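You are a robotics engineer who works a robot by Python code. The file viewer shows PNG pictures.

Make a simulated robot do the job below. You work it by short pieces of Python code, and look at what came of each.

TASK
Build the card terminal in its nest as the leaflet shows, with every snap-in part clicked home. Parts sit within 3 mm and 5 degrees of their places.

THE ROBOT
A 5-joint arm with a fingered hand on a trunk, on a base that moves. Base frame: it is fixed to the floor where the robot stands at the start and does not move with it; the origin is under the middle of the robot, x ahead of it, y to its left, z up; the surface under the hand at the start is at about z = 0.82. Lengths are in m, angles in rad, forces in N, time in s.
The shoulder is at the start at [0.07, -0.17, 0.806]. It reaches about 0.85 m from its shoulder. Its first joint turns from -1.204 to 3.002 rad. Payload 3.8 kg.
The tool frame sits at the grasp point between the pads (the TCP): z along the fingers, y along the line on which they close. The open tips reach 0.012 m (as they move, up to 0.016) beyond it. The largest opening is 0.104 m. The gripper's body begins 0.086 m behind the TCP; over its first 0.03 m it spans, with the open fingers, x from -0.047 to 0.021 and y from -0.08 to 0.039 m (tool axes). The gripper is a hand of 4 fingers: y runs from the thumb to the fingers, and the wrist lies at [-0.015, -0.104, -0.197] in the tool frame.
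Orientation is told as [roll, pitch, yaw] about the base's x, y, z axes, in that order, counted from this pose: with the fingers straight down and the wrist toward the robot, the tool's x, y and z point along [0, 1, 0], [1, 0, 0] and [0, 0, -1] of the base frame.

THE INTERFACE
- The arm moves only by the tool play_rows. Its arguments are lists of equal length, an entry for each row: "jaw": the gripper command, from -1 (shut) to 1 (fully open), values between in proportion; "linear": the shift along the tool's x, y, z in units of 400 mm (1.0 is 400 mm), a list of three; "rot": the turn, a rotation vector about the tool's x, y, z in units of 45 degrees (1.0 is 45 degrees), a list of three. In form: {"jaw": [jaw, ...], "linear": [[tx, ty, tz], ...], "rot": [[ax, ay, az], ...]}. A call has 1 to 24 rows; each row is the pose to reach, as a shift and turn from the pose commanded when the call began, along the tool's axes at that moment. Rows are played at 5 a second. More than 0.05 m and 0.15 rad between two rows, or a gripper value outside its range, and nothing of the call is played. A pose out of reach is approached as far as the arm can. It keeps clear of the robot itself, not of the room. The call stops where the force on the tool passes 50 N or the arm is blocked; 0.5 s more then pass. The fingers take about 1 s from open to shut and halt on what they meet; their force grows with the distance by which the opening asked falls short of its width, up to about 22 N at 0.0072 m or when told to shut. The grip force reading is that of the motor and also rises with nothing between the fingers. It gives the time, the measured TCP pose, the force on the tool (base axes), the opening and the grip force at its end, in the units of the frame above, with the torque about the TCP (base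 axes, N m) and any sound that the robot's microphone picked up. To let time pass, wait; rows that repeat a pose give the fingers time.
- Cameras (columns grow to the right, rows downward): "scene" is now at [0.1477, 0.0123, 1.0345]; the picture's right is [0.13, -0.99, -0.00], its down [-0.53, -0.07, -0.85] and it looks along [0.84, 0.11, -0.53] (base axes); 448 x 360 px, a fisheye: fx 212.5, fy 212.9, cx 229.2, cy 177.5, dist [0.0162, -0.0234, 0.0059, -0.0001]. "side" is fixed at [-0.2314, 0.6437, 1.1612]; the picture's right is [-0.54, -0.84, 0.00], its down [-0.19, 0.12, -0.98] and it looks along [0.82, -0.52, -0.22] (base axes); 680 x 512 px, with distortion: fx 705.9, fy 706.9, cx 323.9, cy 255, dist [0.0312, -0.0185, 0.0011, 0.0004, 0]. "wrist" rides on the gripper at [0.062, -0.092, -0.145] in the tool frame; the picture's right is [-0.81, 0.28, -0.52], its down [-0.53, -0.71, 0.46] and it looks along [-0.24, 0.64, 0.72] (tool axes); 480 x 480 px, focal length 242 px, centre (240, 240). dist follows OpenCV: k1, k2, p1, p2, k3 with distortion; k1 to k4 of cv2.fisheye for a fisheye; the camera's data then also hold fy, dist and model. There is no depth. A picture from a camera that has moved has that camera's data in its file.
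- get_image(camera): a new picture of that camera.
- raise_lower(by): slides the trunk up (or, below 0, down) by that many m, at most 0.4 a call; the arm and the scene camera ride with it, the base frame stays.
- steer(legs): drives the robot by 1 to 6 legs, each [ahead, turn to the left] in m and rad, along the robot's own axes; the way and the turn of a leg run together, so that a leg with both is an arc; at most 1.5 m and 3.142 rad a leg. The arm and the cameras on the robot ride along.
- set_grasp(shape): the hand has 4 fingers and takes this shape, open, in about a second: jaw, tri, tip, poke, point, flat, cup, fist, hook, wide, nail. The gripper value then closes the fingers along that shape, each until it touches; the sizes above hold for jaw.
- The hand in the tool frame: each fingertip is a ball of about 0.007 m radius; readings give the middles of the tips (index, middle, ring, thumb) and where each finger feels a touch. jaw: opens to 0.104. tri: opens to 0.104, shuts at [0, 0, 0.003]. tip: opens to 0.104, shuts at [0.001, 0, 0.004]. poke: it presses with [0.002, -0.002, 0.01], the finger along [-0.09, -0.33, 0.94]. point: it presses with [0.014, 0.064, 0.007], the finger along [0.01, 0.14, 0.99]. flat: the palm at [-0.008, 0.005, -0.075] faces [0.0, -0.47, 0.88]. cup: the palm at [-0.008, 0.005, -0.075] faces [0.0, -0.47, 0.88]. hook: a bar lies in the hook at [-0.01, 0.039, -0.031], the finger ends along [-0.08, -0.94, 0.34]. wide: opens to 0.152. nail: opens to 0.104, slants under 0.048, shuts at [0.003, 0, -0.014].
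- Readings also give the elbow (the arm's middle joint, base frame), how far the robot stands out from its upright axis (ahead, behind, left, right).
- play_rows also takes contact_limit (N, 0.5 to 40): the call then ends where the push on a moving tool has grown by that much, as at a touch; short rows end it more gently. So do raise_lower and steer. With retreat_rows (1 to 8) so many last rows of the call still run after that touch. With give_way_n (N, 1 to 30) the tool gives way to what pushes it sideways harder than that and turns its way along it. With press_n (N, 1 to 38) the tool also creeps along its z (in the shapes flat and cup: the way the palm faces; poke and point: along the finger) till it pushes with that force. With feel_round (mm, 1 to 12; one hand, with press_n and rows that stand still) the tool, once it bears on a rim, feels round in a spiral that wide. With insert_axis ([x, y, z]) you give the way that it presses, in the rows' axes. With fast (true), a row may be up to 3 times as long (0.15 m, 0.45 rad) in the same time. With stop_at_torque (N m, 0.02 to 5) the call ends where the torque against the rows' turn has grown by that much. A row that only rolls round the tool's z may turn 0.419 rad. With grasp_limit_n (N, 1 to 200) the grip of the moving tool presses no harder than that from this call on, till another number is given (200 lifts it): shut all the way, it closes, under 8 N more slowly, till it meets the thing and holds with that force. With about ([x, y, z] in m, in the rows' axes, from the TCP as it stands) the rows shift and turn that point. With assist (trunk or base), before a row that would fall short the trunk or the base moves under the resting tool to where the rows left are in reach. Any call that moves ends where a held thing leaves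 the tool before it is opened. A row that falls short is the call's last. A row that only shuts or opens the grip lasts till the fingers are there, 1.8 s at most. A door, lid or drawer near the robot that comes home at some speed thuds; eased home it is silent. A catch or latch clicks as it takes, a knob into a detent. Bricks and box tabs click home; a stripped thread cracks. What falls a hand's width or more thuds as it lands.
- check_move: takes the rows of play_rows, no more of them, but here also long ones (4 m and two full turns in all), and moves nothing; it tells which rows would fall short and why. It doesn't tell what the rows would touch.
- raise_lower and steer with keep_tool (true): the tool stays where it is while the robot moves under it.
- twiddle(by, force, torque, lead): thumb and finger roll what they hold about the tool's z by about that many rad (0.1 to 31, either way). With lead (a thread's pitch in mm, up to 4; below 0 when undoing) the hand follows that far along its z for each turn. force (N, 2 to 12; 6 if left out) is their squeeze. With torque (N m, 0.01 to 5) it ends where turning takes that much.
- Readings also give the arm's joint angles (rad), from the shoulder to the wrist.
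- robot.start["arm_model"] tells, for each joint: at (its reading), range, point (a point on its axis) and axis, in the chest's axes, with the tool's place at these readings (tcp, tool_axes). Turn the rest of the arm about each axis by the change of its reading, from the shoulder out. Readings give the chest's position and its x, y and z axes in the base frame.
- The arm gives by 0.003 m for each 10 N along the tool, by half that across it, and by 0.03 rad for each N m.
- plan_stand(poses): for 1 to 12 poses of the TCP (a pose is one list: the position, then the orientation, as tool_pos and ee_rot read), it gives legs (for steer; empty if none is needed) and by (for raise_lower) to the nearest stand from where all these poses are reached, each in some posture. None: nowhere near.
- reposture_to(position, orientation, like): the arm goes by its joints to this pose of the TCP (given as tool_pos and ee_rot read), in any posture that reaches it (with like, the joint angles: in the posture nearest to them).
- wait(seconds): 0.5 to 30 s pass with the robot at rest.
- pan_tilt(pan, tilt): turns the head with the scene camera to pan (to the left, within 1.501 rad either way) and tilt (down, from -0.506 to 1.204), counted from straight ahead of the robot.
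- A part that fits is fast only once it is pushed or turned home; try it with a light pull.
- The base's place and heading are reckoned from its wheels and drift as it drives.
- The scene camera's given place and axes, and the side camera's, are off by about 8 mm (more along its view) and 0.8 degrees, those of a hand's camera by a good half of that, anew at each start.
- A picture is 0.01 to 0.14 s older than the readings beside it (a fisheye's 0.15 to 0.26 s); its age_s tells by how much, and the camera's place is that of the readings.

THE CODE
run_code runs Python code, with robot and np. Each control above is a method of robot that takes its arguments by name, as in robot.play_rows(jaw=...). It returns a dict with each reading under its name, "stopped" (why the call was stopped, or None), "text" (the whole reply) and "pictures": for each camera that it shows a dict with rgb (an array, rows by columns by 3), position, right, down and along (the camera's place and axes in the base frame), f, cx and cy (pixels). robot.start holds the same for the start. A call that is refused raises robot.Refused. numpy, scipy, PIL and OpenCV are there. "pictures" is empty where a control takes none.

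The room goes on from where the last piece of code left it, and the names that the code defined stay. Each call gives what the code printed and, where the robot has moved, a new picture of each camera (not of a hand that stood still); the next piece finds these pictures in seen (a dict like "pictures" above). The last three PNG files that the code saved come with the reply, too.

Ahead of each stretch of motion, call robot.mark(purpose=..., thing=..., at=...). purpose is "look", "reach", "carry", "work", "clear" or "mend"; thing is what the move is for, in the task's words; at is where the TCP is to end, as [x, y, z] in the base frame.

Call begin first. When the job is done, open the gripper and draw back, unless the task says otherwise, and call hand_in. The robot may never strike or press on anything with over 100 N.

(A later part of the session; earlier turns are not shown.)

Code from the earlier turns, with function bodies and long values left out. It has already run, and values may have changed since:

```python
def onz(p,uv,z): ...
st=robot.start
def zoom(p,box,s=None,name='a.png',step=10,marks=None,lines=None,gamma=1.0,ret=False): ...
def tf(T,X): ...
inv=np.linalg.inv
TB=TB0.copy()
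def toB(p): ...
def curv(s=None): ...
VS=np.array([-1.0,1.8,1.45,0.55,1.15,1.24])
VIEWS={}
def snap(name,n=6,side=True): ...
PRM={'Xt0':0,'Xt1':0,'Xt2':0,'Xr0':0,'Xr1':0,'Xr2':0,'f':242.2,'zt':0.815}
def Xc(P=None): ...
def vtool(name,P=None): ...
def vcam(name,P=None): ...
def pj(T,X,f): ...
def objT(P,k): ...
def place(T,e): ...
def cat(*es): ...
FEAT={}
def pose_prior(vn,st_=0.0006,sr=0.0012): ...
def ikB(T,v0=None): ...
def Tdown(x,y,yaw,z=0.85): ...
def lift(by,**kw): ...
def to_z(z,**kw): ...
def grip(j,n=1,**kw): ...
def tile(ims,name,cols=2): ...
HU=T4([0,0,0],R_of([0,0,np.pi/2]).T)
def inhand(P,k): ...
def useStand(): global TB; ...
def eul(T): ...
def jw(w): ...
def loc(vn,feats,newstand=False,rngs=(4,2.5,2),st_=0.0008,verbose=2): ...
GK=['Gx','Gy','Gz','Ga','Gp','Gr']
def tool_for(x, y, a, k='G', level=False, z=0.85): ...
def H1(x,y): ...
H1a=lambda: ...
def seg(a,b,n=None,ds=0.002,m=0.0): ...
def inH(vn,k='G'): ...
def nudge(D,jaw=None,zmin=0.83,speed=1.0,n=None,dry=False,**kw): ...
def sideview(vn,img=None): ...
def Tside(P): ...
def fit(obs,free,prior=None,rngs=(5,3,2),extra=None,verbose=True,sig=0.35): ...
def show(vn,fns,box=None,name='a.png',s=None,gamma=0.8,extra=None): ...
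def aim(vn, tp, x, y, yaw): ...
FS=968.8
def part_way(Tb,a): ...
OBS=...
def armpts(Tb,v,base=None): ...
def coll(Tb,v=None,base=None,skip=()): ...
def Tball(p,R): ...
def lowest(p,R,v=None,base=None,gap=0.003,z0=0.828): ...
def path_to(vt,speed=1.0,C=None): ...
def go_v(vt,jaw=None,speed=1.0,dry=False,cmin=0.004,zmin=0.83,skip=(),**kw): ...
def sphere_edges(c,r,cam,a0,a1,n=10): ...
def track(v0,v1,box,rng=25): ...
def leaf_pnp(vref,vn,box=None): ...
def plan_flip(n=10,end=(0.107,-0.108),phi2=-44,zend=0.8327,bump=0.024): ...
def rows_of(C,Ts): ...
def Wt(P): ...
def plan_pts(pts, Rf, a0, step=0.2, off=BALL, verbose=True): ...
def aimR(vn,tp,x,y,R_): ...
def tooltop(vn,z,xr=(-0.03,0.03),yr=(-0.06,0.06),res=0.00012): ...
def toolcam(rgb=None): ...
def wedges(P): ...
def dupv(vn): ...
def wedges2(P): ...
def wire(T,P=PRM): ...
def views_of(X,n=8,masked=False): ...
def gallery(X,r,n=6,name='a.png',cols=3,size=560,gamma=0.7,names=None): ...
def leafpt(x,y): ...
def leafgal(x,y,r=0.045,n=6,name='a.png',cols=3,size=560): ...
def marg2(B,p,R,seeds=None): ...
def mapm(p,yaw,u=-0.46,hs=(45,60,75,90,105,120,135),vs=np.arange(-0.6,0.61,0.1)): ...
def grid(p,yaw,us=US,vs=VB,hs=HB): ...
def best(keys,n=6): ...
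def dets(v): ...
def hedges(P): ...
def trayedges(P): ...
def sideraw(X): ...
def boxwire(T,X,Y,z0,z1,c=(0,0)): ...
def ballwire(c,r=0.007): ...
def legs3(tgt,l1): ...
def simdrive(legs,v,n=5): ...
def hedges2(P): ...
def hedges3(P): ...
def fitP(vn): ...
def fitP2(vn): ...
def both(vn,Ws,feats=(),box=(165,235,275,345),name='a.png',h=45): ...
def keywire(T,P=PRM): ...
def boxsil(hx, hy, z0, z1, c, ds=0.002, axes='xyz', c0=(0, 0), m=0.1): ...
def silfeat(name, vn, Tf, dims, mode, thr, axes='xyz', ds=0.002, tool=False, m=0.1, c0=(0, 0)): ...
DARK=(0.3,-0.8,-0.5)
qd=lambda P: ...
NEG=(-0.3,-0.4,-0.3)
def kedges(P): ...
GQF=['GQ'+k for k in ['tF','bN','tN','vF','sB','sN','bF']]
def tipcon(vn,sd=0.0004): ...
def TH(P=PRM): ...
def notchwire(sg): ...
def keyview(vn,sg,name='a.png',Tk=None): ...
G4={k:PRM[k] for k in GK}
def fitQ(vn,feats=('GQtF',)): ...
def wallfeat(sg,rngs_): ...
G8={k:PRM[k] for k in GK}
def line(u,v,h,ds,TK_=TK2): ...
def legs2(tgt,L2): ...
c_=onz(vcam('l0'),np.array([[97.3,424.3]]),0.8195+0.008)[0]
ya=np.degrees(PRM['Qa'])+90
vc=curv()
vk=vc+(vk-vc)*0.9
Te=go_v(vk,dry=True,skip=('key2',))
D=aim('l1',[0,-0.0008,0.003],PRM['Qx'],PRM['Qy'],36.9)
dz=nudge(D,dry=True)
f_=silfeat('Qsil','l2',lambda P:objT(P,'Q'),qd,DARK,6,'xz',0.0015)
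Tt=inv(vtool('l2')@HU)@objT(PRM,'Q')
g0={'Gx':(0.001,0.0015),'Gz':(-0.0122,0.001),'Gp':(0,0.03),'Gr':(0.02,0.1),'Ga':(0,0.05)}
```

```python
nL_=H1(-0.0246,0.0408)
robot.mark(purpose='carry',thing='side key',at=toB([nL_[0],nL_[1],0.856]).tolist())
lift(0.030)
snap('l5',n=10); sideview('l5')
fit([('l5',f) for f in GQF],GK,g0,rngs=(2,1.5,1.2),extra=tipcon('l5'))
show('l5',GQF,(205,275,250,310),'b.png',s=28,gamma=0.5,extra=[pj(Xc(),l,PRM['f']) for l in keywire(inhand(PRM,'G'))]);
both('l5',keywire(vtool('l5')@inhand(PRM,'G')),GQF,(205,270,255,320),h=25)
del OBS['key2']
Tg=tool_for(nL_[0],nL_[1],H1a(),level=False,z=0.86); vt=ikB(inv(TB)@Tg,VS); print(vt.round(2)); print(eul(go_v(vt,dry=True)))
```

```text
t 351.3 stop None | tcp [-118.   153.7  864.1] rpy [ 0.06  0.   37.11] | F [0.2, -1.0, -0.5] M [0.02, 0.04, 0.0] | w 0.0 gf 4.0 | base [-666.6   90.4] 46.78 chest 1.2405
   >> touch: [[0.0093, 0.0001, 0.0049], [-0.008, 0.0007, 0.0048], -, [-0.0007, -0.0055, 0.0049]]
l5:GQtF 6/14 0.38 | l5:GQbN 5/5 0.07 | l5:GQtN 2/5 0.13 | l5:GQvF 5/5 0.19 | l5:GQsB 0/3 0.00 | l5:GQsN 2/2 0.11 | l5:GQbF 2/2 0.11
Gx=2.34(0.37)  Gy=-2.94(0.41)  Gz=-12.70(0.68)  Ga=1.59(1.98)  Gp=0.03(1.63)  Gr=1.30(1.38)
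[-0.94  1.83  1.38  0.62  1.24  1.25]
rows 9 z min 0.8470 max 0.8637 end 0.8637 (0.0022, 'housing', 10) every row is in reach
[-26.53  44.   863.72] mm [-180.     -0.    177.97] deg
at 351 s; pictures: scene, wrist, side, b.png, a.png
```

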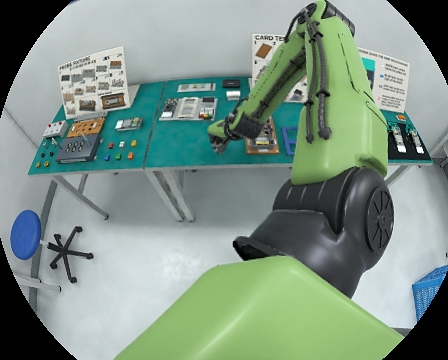

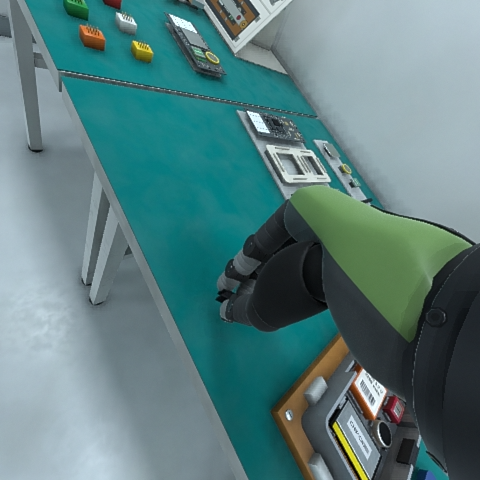

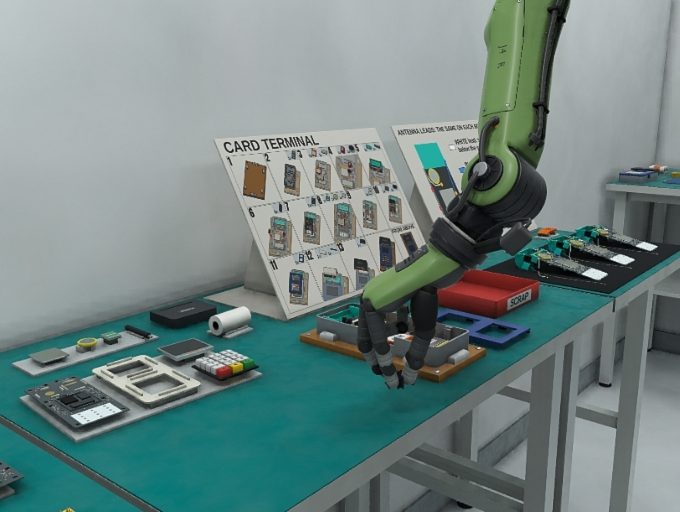

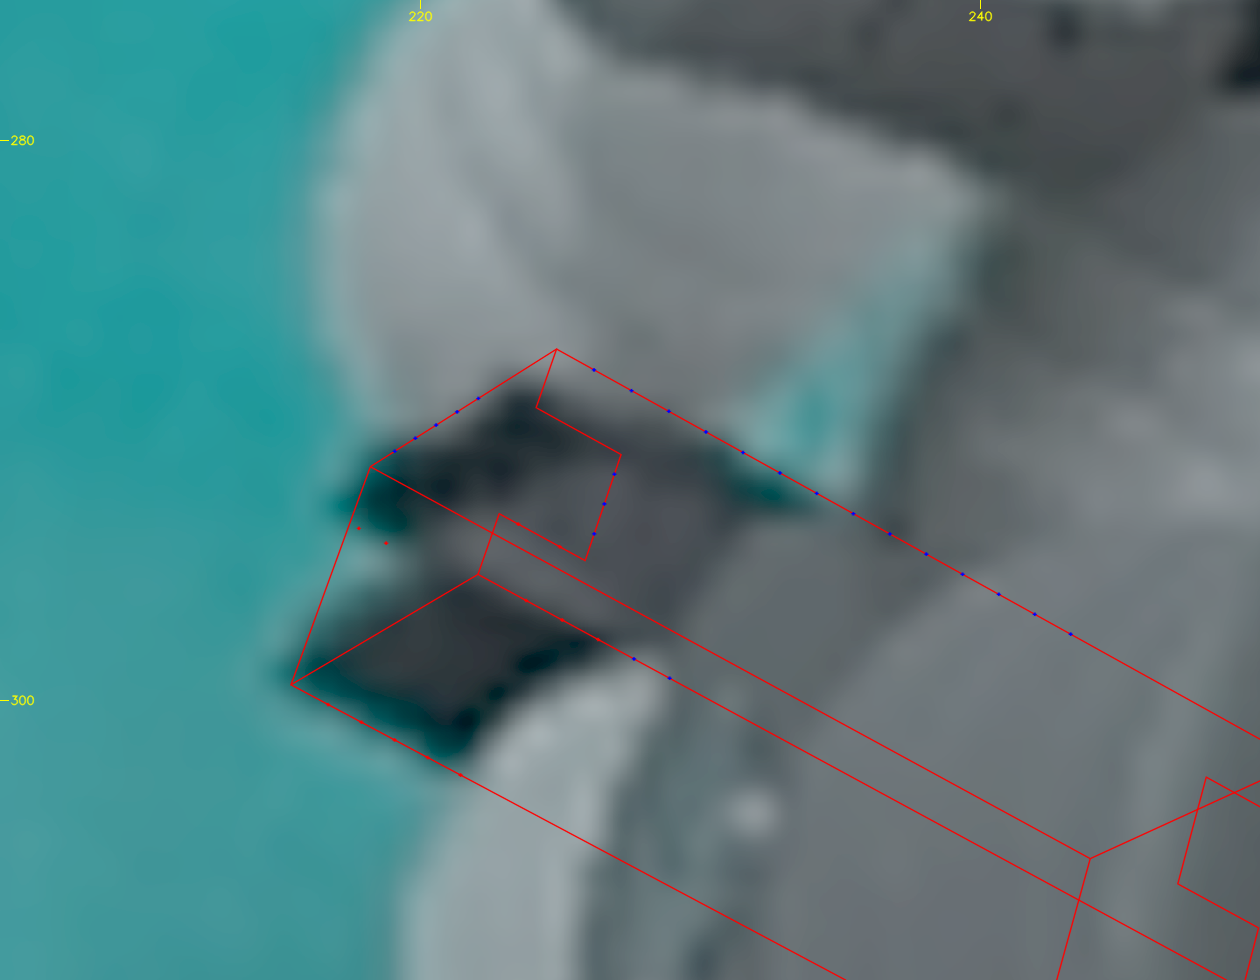

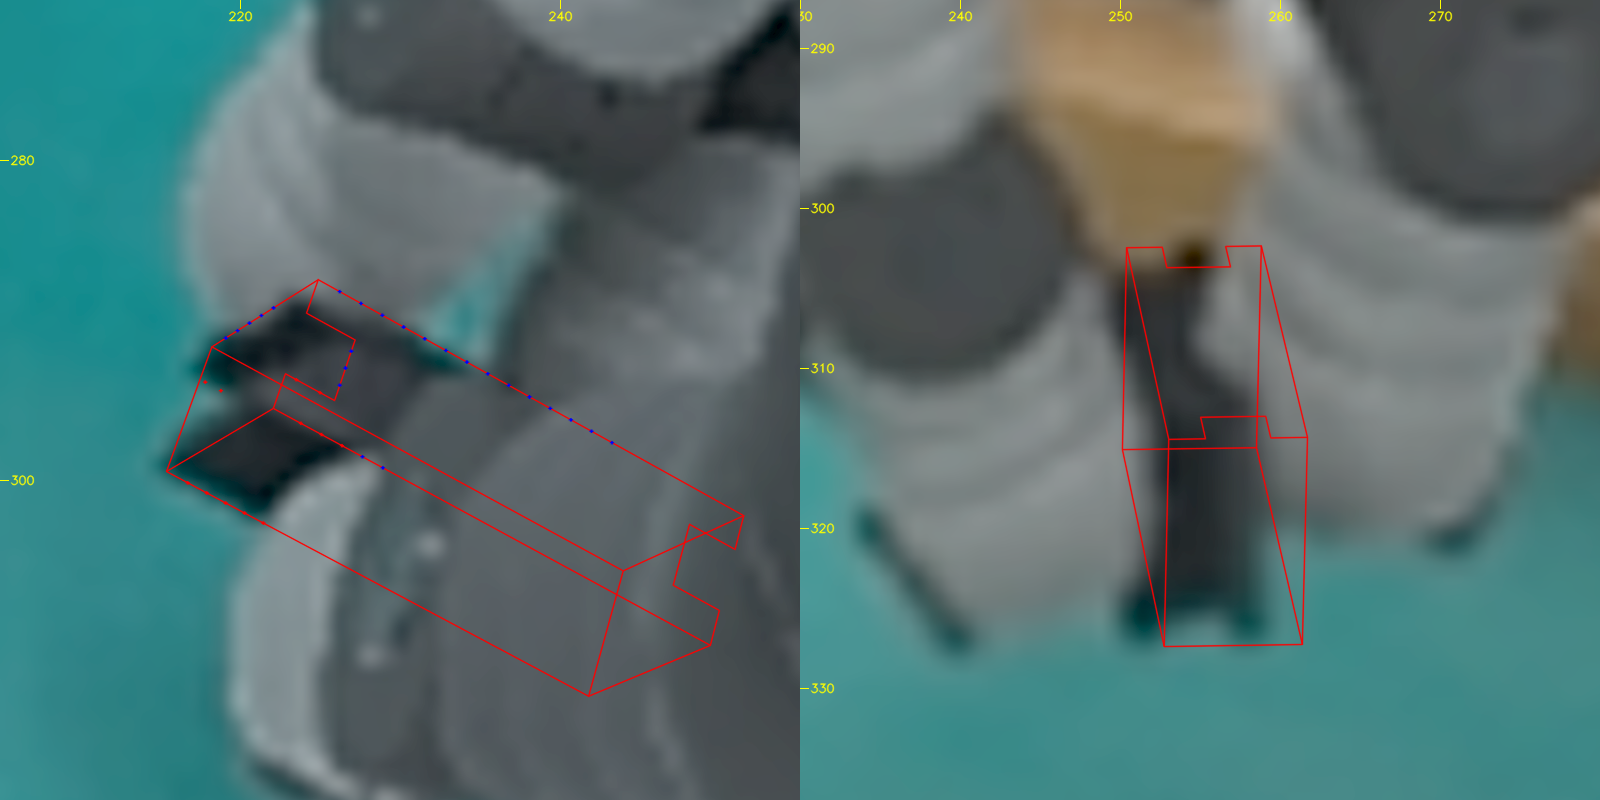

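```python
snap('l6',n=10); sideview('l6'); print(st['fingertips'])
ims=[]
for vn in ('l3','l4','l5','l6'):
    Tt=vtool(vn); Ls=[pj(Tside(PRM),ballwire(tf(Tt,f)),FS) for f in np.array(VIEWS[vn]['st']['fingertips'])[[0,1,3]]]; c=np.vstack(Ls).mean(0)
    ims.append(zoom(VIEWS[vn+'s'],(c[0]-30,c[1]-22,c[0]+30,c[1]+22),14,None,5,gamma=0.5,ret=True,lines=Ls))
tile(ims,'a.png',2)
tile([zoom(VIEWS[vn],(205,270,255,320),11,None,5,gamma=0.5,ret=True) for vn in ('k4','l4','l6')],'b.png',3)
```

```text
[[0.009, 0.0061, 0.0047], [-0.0079, 0.006, 0.0052], [-0.025, -0.0069, -0.062], [-0.0019, -0.012, 0.0033]]
at 351 s; pictures: a.png, b.png
```

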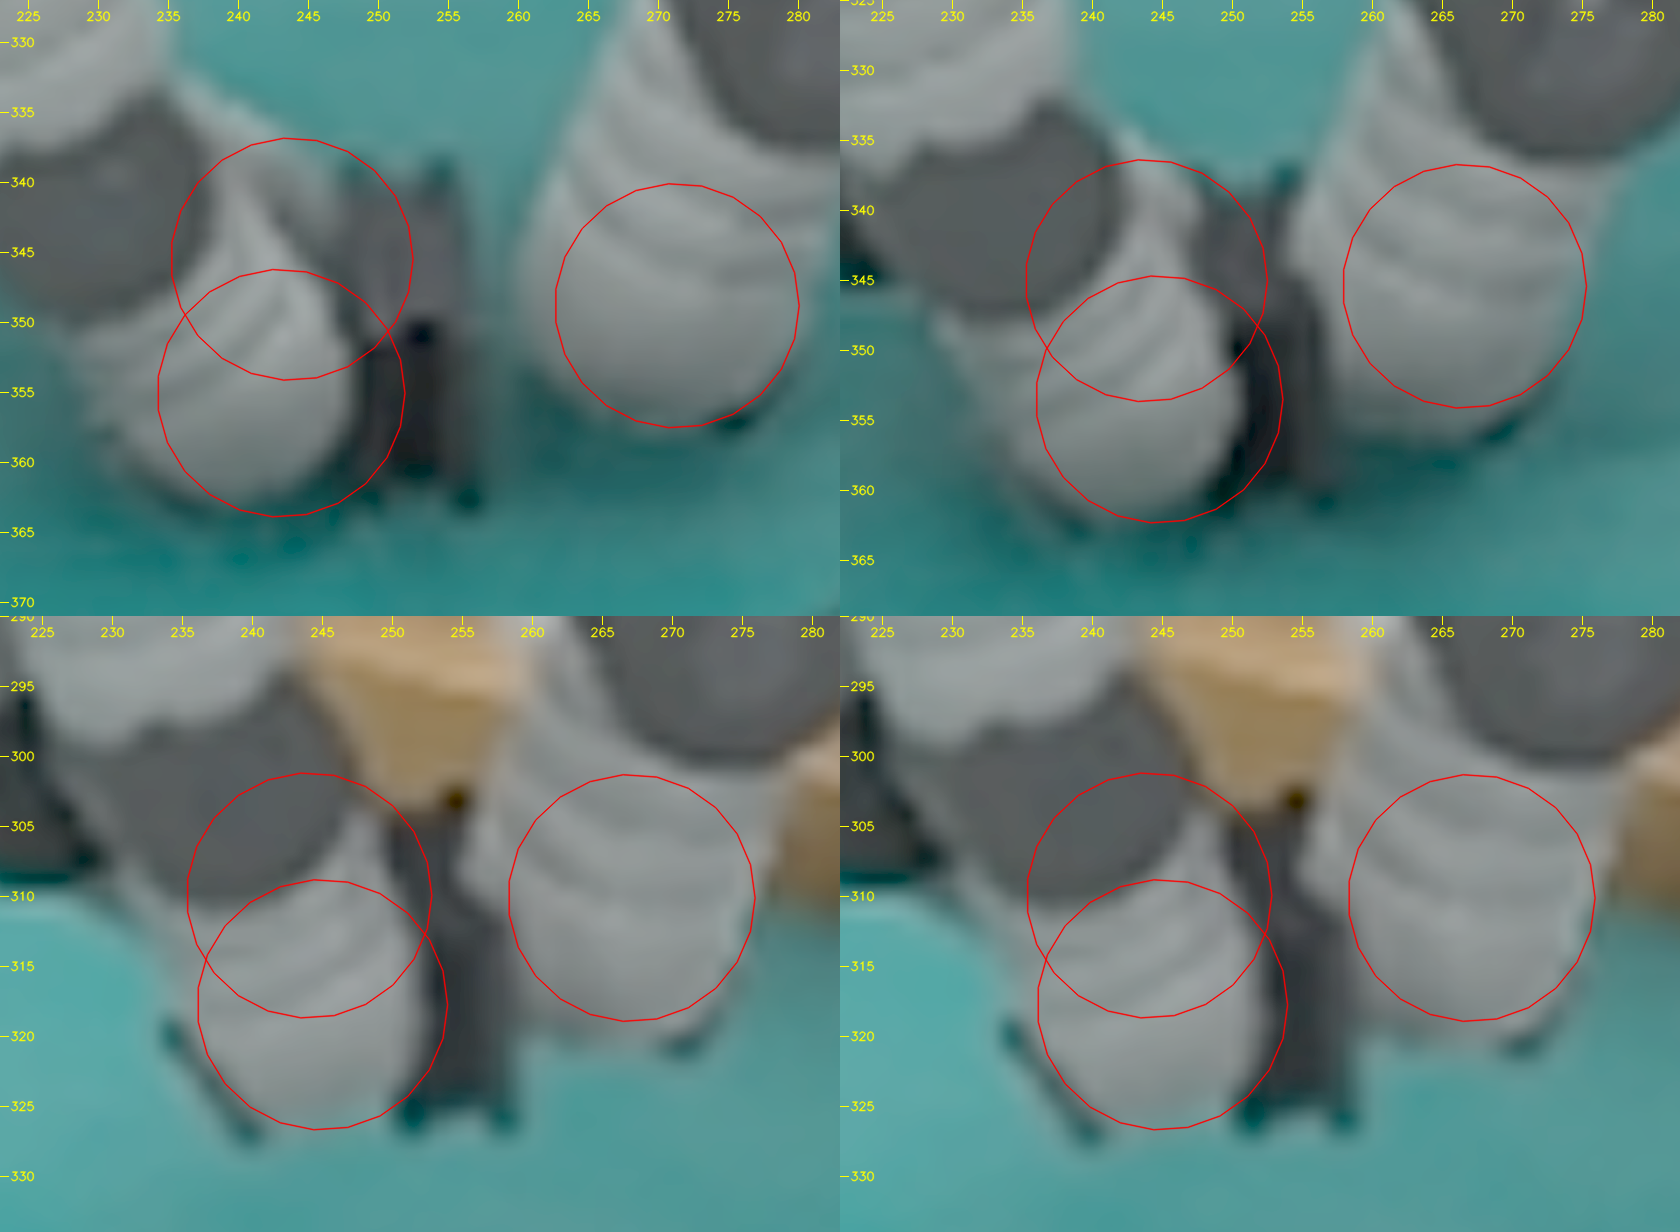

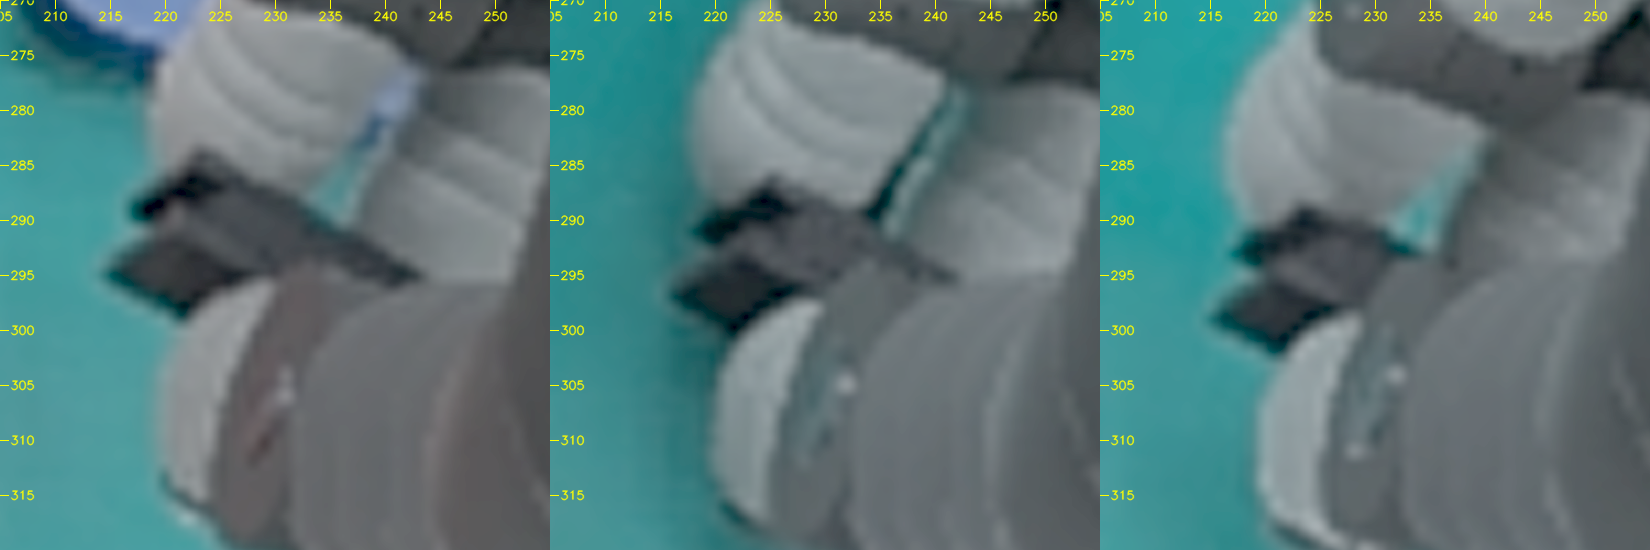

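```python
PRM['Ga']=np.radians(0.5)
Tg=tool_for(nL_[0],nL_[1],H1a(),level=False,z=0.86); vt=ikB(inv(TB)@Tg,VS)
lift(0.030)
go_v(vt,speed=0.7,zmin=0.872)
to_z(0.874)
snap('l7',n=10); sideview('l7')
FEAT['wL']=wallfeat(1,[(-0.088,-0.074),(-0.059,-0.042)])
HL4=['rim1i','C1top','nR','sNR','nNr','wR','wL','sNL']
FEAT['wR']=wallfeat(-1,[(-0.088,-0.074),(-0.059,-0.042),(-0.008,0.003),(0.022,0.08)])
loc('l7',HL4,st_=0.002,rngs=(4,2.5,2))
show('l7',HL4,(60,180,330,450),'b.png')
Tk=inH('l7'); keyview('l7',1); print(st['fingertips'])
```

```text
t 352.4 stop None | tcp [-116.1  154.4  893.9] rpy [ 0.06  0.   37.11] | F [0.0, -0.2, 0.5] M [-0.01, 0.01, 0.0] | w 0.0 gf 3.6 | base [-666.4   90.4] 46.77 chest 1.2696
   >> touch: [[0.0092, 0.0012, 0.0052], [-0.0083, 0.0011, 0.005], -, [-0.0006, -0.006, 0.0048]]
rows 12 z min 0.8772 max 0.8955 end 0.8955 (0.0325, 'housing', 10) every row is in reach
t 355.4 stop None | tcp [-28.   42.5 895.5] rpy [ 0.    0.11 89.14] | F [-0.3, -0.2, 0.5] M [-0.03, 0.02, -0.01] | w 0.0 gf 3.9 | base [-666.6   90.4] 46.77 chest 1.2732
   >> touch: [[0.0094, 0.0009, 0.005], [-0.0085, 0.0007, 0.0049], -, [-0.0006, -0.0059, 0.0056]]
   >> joints allow a turn about the tool's z of: [0.0, 0.0]
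t 356.3 stop None | tcp [-26.5  43.9 874.7] rpy [ 0.    0.   89.14] | F [-0.3, -0.8, 0.8] M [0.02, 0.03, -0.01] | w 0.0 gf 3.6 | base [-666.6   90.5] 46.76 chest 1.2495
   >> touch: [[0.0084, 0.0014, 0.0049], [-0.0089, 0.0014, 0.0055], -, [0.0001, -0.0054, 0.0044]]
l7:rim1i 73/78 0.57 | l7:C1top 56/56 0.51 | l7:nR 17/30 0.89 | l7:sNR 10/10 0.87 | l7:nNr 8/8 0.91 | l7:wR 47/48 0.83 | l7:wL 14/14 0.44 | l7:sNL 10/10 0.74
l7.t0=1.38(0.08)  l7.t1=-0.96(0.06)  l7.t2=0.15(0.17)  l7.r0=0.18(0.08)  l7.r1=0.14(0.07)  l7.r2=-0.24(0.04)
part in housing frame [-23.16  39.79  32.66] mm [ 1.48  0.17 -0.16] deg
[[0.009, 0.0061, 0.0047], [-0.0079, 0.006, 0.0052], [-0.025, -0.0069, -0.062], [0.0001, -0.0118, 0.0051]]
at 356 s; pictures: scene, wrist, side, b.png, a.png
```

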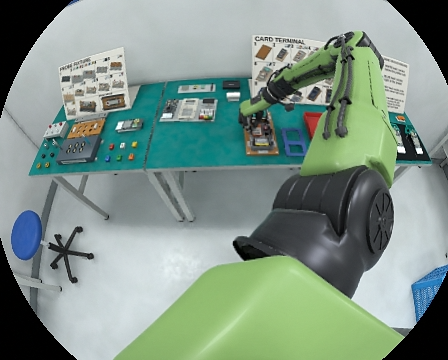

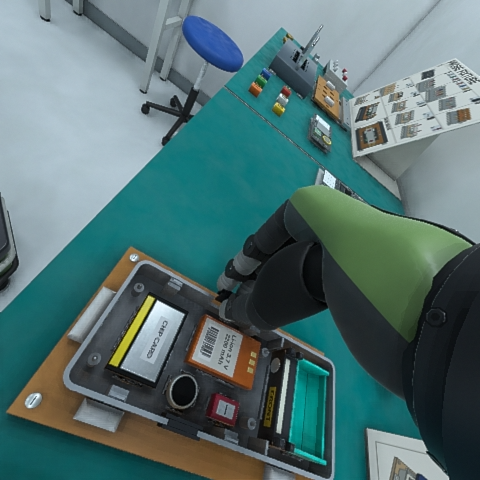

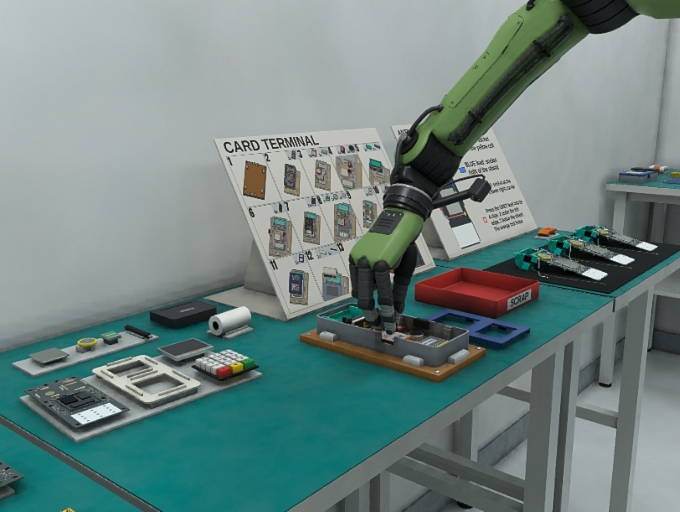

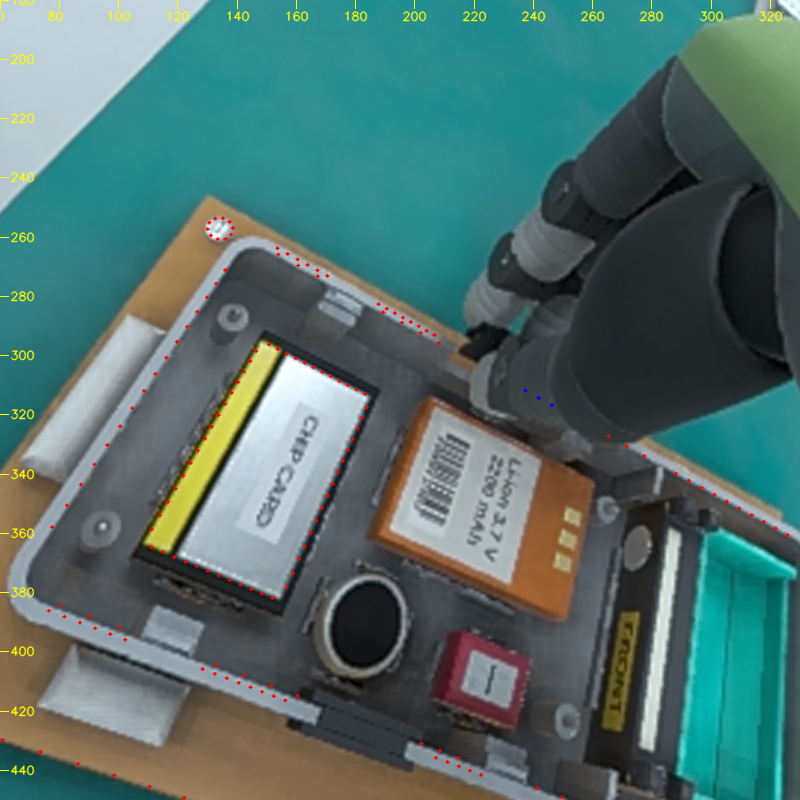

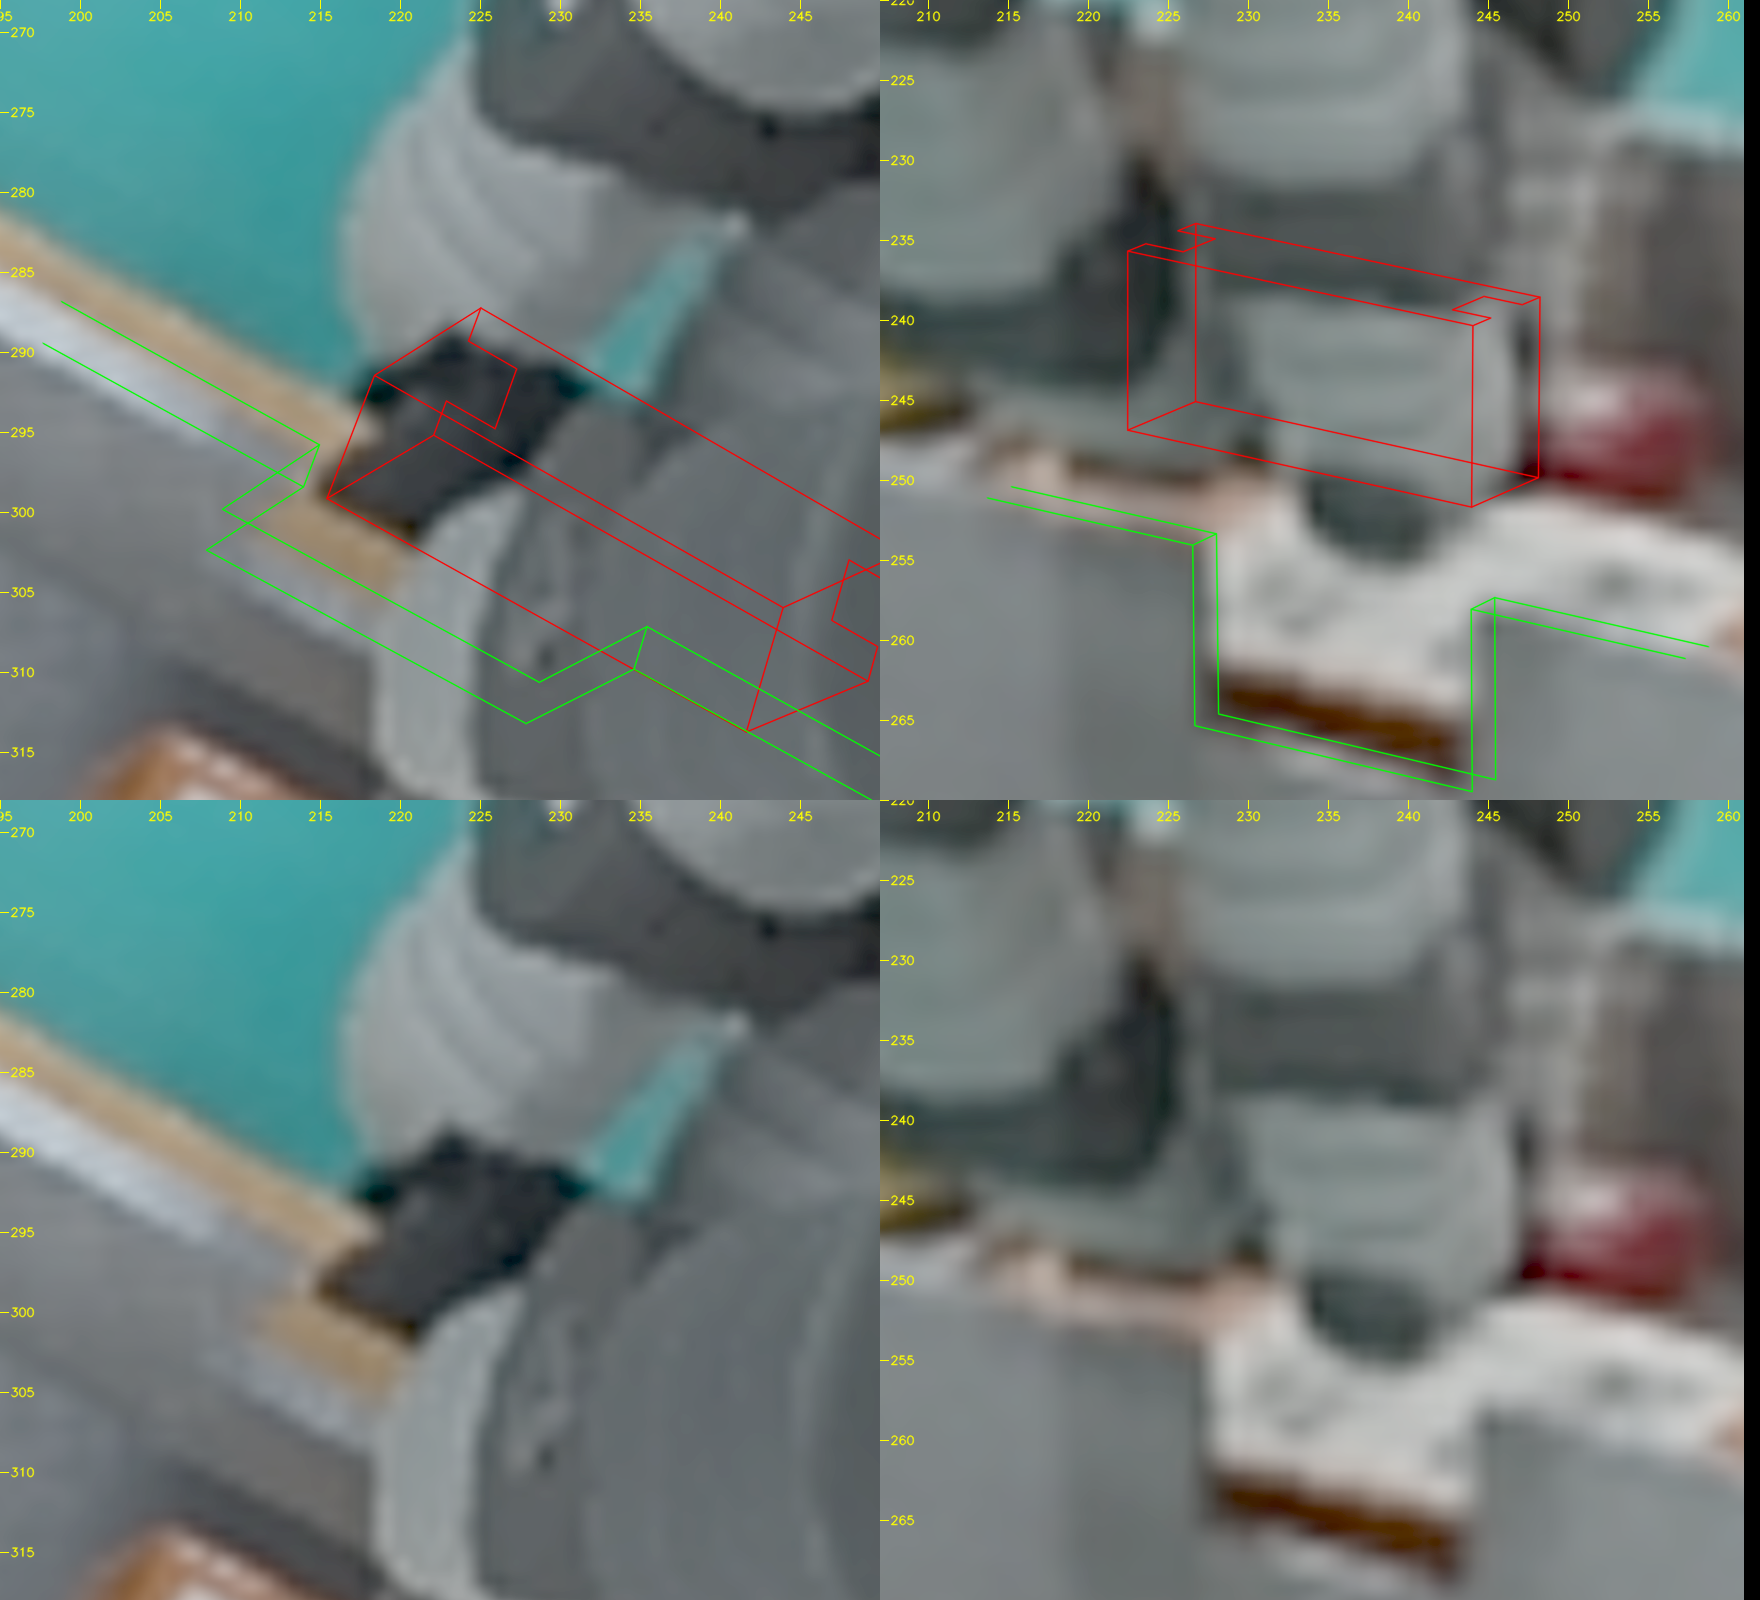

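```python
FEAT['wN']=((lambda P: place(TH(P),seg((-0.0968,0.03,0.026),(-0.0968,-0.03,0.026),24))),'ridge',3)
FEAT['wF']=((lambda P: place(TH(P),seg((0.0968,-0.03,0.026),(0.0968,0.03,0.026),24))),'ridge',3)
for k in ('wL','wR','wN','wF'): FEAT[k]=(FEAT[k][0],'ridge',3)
def loc2(vn,feats,st_=0.003,sr=0.002,sy=0.006,rngs=(3,2,1.5),verbose=2):
    vp=pose_prior(vn,st_,sr); vp[vn+'.r2']=(0,sy); fit([(vn,f) for f in feats],list(vp),vp,rngs=rngs,verbose=verbose)
for c in ['t0','t1','t2','r0','r1','r2']: PRM['l7.'+c]=0
loc2('l7',['C1top','B1lab','wR','wN','wF','V1tF','V1tN'],rngs=(5,3,2))
show('l7',['C1top','B1lab','wR','wN','wF','wL','V1tF','V1tN','sNL','sNR','nR','nL','nNr'],(0,230,350,480),'a.png',s=4.8);
```

```text
l7:C1top 56/56 0.43 | l7:B1lab 40/40 0.45 | l7:wR 48/48 0.07 | l7:wN 24/24 0.75 | l7:wF 24/24 0.56 | l7:V1tF 14/14 0.23 | l7:V1tN 14/14 0.16
l7.t0=1.46(0.08)  l7.t1=-1.23(0.06)  l7.t2=0.44(0.20)  l7.r0=0.05(0.11)  l7.r1=0.26(0.09)  l7.r2=-0.37(0.04)
at 356 s; pictures: a.png
```

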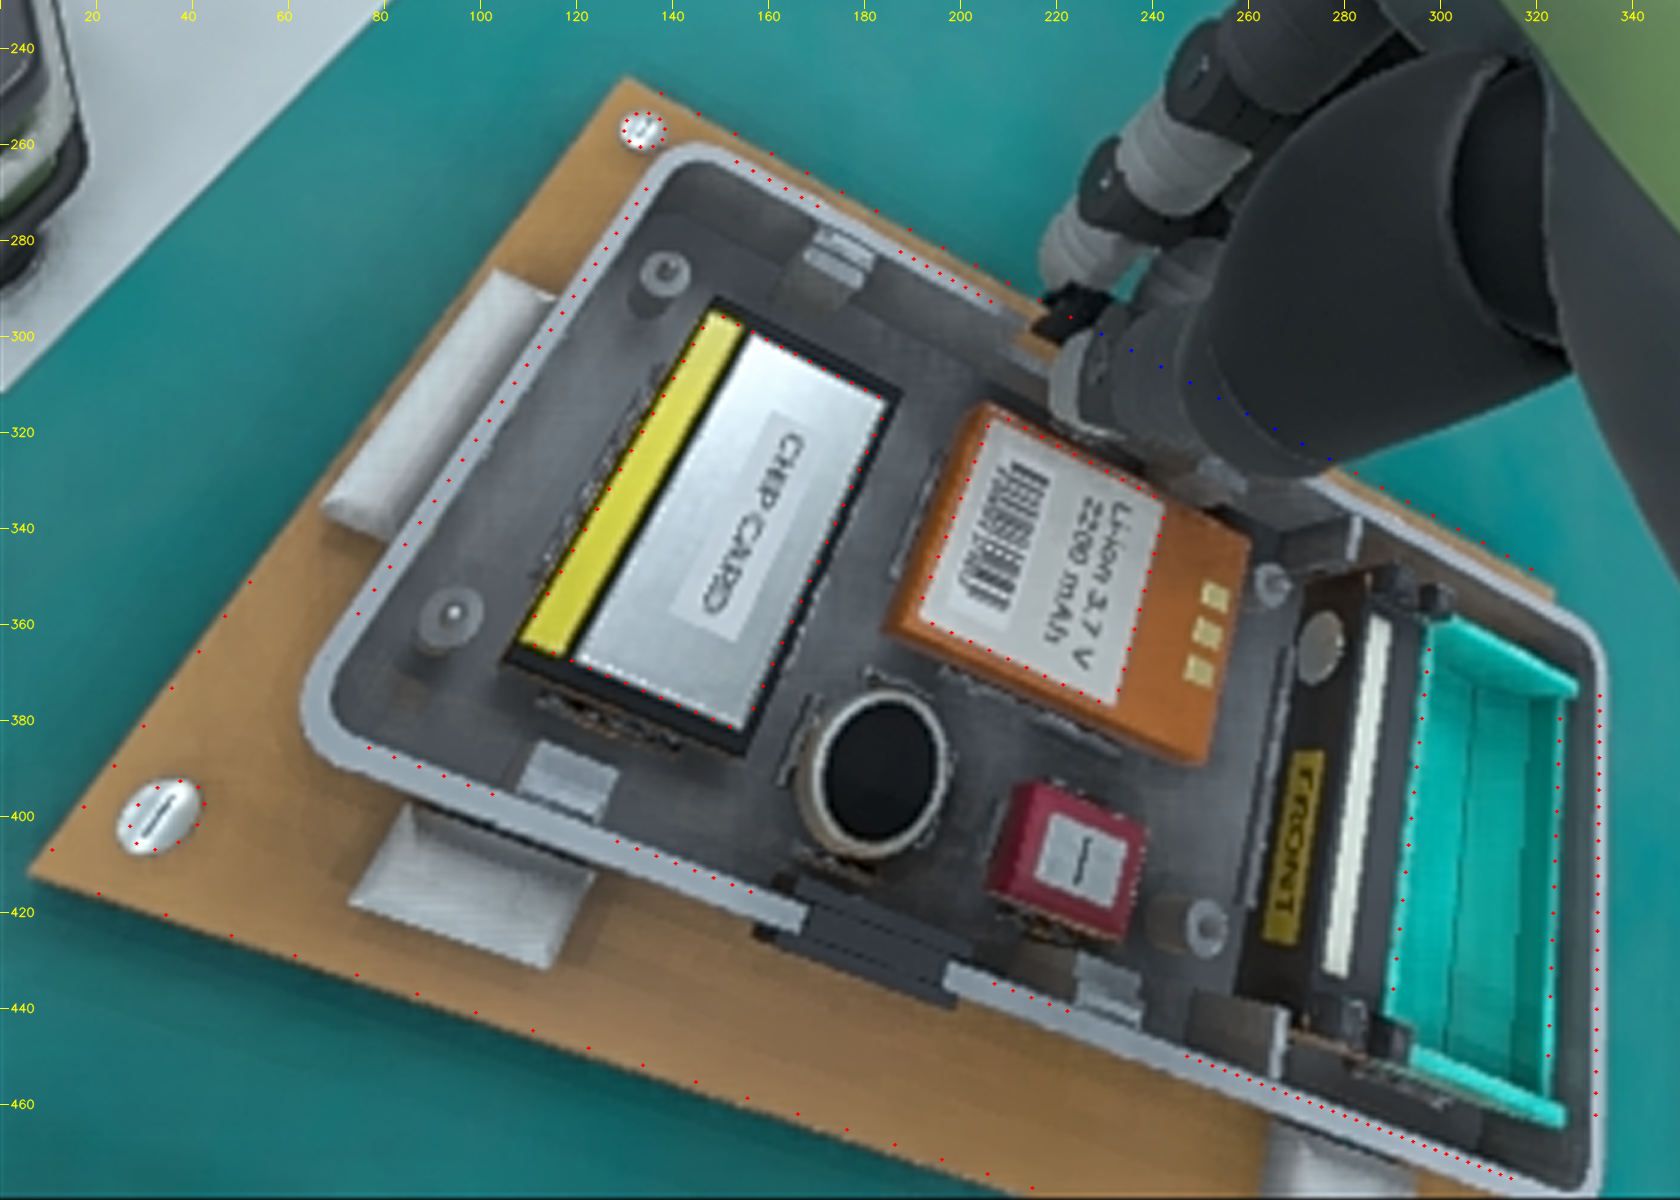

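```python
PRM.update({'Wvi':0.0396,'Wvo':0.0420,'Wui':0.0956,'Wuo':0.0980})
LIGHT=(0.3,0.35,0.35)
SEGS=[(-0.088,-0.074),(-0.059,-0.040),(-0.009,0.003),(0.022,0.032),(0.038,0.088)]
def rimedge(side,inner):
    def f(P):
        if side in 'LR':
            sg=1 if side=='L' else -1; v=sg*(P['Wvi'] if inner else P['Wvo']); es=[]
            for a,b in SEGS:
                if (sg>0)!=inner: a,b=b,a
                es.append(seg((a,v,0.026),(b,v,0.026),max(3,int(abs(b-a)/0.003))))
            return place(TH(P),cat(*es))
        sg=1 if side=='F' else -1; u=sg*(P['Wui'] if inner else P['Wuo']); a,b=-0.031,0.031
        if (sg>0)==inner: a,b=b,a
        return place(TH(P),seg((u,a,0.026),(u,b,0.026),18))
    return f
RIM=[]
for s_ in 'LRNF':
    for inn in (True,False):
        k='r%s%s'%(s_,'i' if inn else 'o'); FEAT[k]=(rimedge(s_,inn),(0.1,0.3,0.6) ,8); RIM.append(k)
loc2('l7',RIM,rngs=(3,2,1.5))
show('l7',RIM+['C1top','B1lab','V1tF','V1tN','sNL','sNR','nR','nL','nNr'],(0,230,350,480),'a.png',s=4.8);
```

```text
l7:rLi 28/33 0.27 | l7:rLo 28/33 0.23 | l7:rRi 31/33 0.48 | l7:rRo 28/33 0.37 | l7:rNi 18/18 0.28 | l7:rNo 18/18 0.28 | l7:rFi 18/18 0.25 | l7:rFo 18/18 0.31
l7.t0=1.28(0.08)  l7.t1=-0.42(0.06)  l7.t2=-0.26(0.17)  l7.r0=0.03(0.10)  l7.r1=0.08(0.08)  l7.r2=-0.46(0.04)
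at 356 s; pictures: a.png
```

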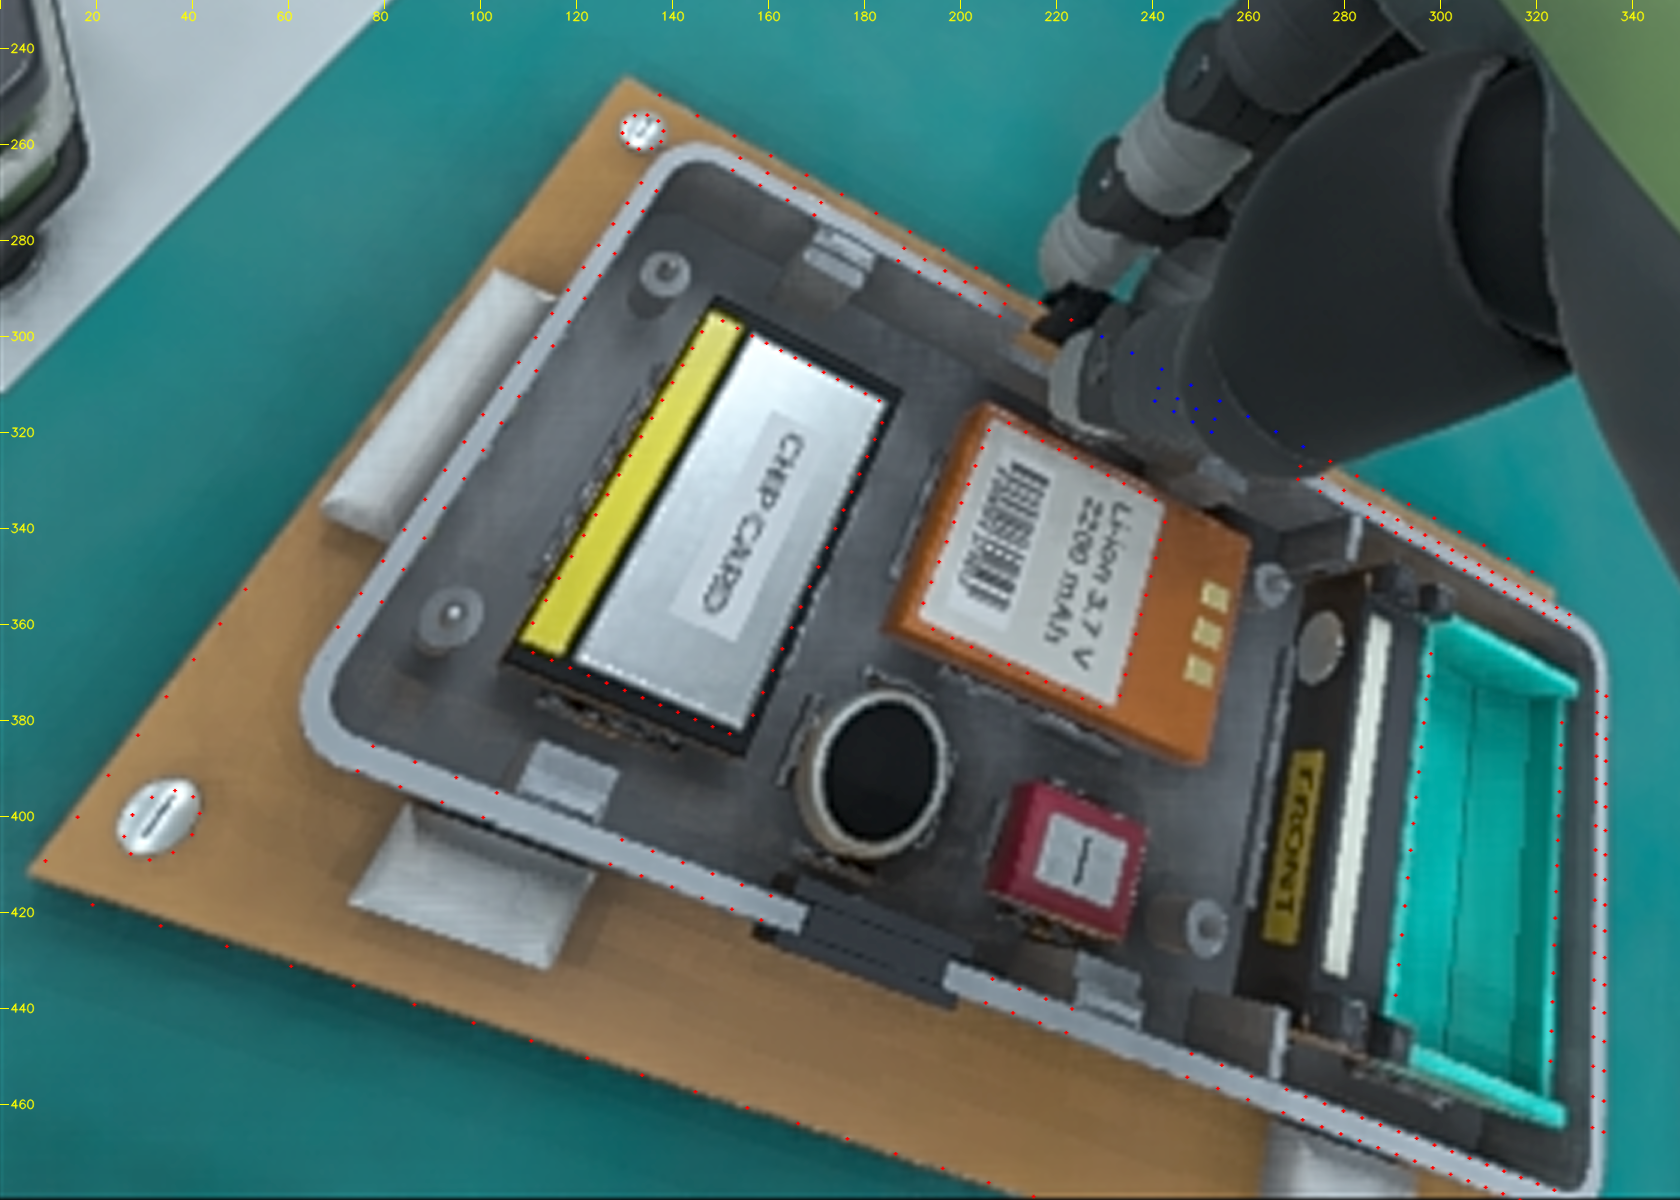

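```python
# fold the heading error into the stand
vp=pose_prior('l7',0.0008,0.0015); vp.update({'S9x':(0,0.01),'S9y':(0,0.01),'S9h':(0,0.02)})
fit([('l7',f) for f in RIM],list(vp),vp,rngs=(2,1.5)); useStand()
G_l5={k:PRM[k] for k in GK}
# first key, as it stood just before it went in
loc2('k8',RIM); PRM.update(G8); print('key 1 before entry:'); inH('k8')
FEAT['GQvN']=((lambda P: place(inhand(P,'G'),seg((-P['QL'],-P['QS'],0.0),(-P['QL'],-P['QS'],0.0),1) if False else seg((-P['QL'],-P['QW']+0.0002,0.0),(-P['QL'],-P['QS']-0.0002,0.0),2))),NEG,5,'tool')
def sl(vn,c,h=8):
    return zoom(VIEWS[vn+'s'],(c[0]-h*1.5,c[1]-h*1.5,c[0]+h*1.5,c[1]+h*1.5),32,None,2,gamma=0.5,ret=True,lines=[pj(Tside(PRM),l,FS) for l in keywire(vtool(vn)@inhand(PRM,'G'))]+[(pj(Tside(PRM),l,FS),(0,255,0)) for sg in (1,-1) for l in notchwire(sg)])
a=sl('k8',(291,229)); a2=zoom(VIEWS['k8'],(208,280,232,304),32,None,2,gamma=0.5,ret=True,lines=[pj(Xc(),l,PRM['f']) for l in keywire(inhand(PRM,'G'))])
PRM.update({'Gx':0.002,'Gy':-0.0032,'Gz':-0.0129,'Ga':np.radians(0.5),'Gp':0,'Gr':np.radians(1.5)}); print('key 2:'); inH('l7')
b=sl('l7',(244,248)); b2=zoom(VIEWS['l7'],(209,284,233,308),32,None,2,gamma=0.5,ret=True,lines=[pj(Xc(),l,PRM['f']) for l in keywire(inhand(PRM,'G'))])
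tile([a2,a,b2,b],'a.png')
```

```text
l7:rLi 28/33 0.28 | l7:rLo 28/33 0.22 | l7:rRi 31/33 0.48 | l7:rRo 28/33 0.38 | l7:rNi 18/18 0.27 | l7:rNo 18/18 0.28 | l7:rFi 18/18 0.23 | l7:rFo 18/18 0.33
S9x=1.81(0.80)  S9y=-1.22(0.80)  S9h=-0.41(0.10)
k8:rLi 10/33 0.24 | k8:rLo 10/33 0.44 | k8:rRi 26/33 0.28 | k8:rRo 26/33 0.23 | k8:rNi 18/18 0.18 | k8:rNo 18/18 0.21 | k8:rFi 5/18 0.22 | k8:rFo 3/18 0.29
k8.t0=-0.39(0.11)  k8.t1=0.62(0.19)  k8.t2=-1.27(0.30)  k8.r0=-0.02(0.10)  k8.r1=0.01(0.10)  k8.r2=-0.31(0.09)
key 1 before entry:
part in housing frame [-24.57 -40.58  27.65] mm [ 1.36 -0.36 -0.08] deg
key 2:
part in housing frame [-23.6   40.04  32.02] mm [ 1.52  0.05 -0.4 ] deg
at 356 s; pictures: a.png
```

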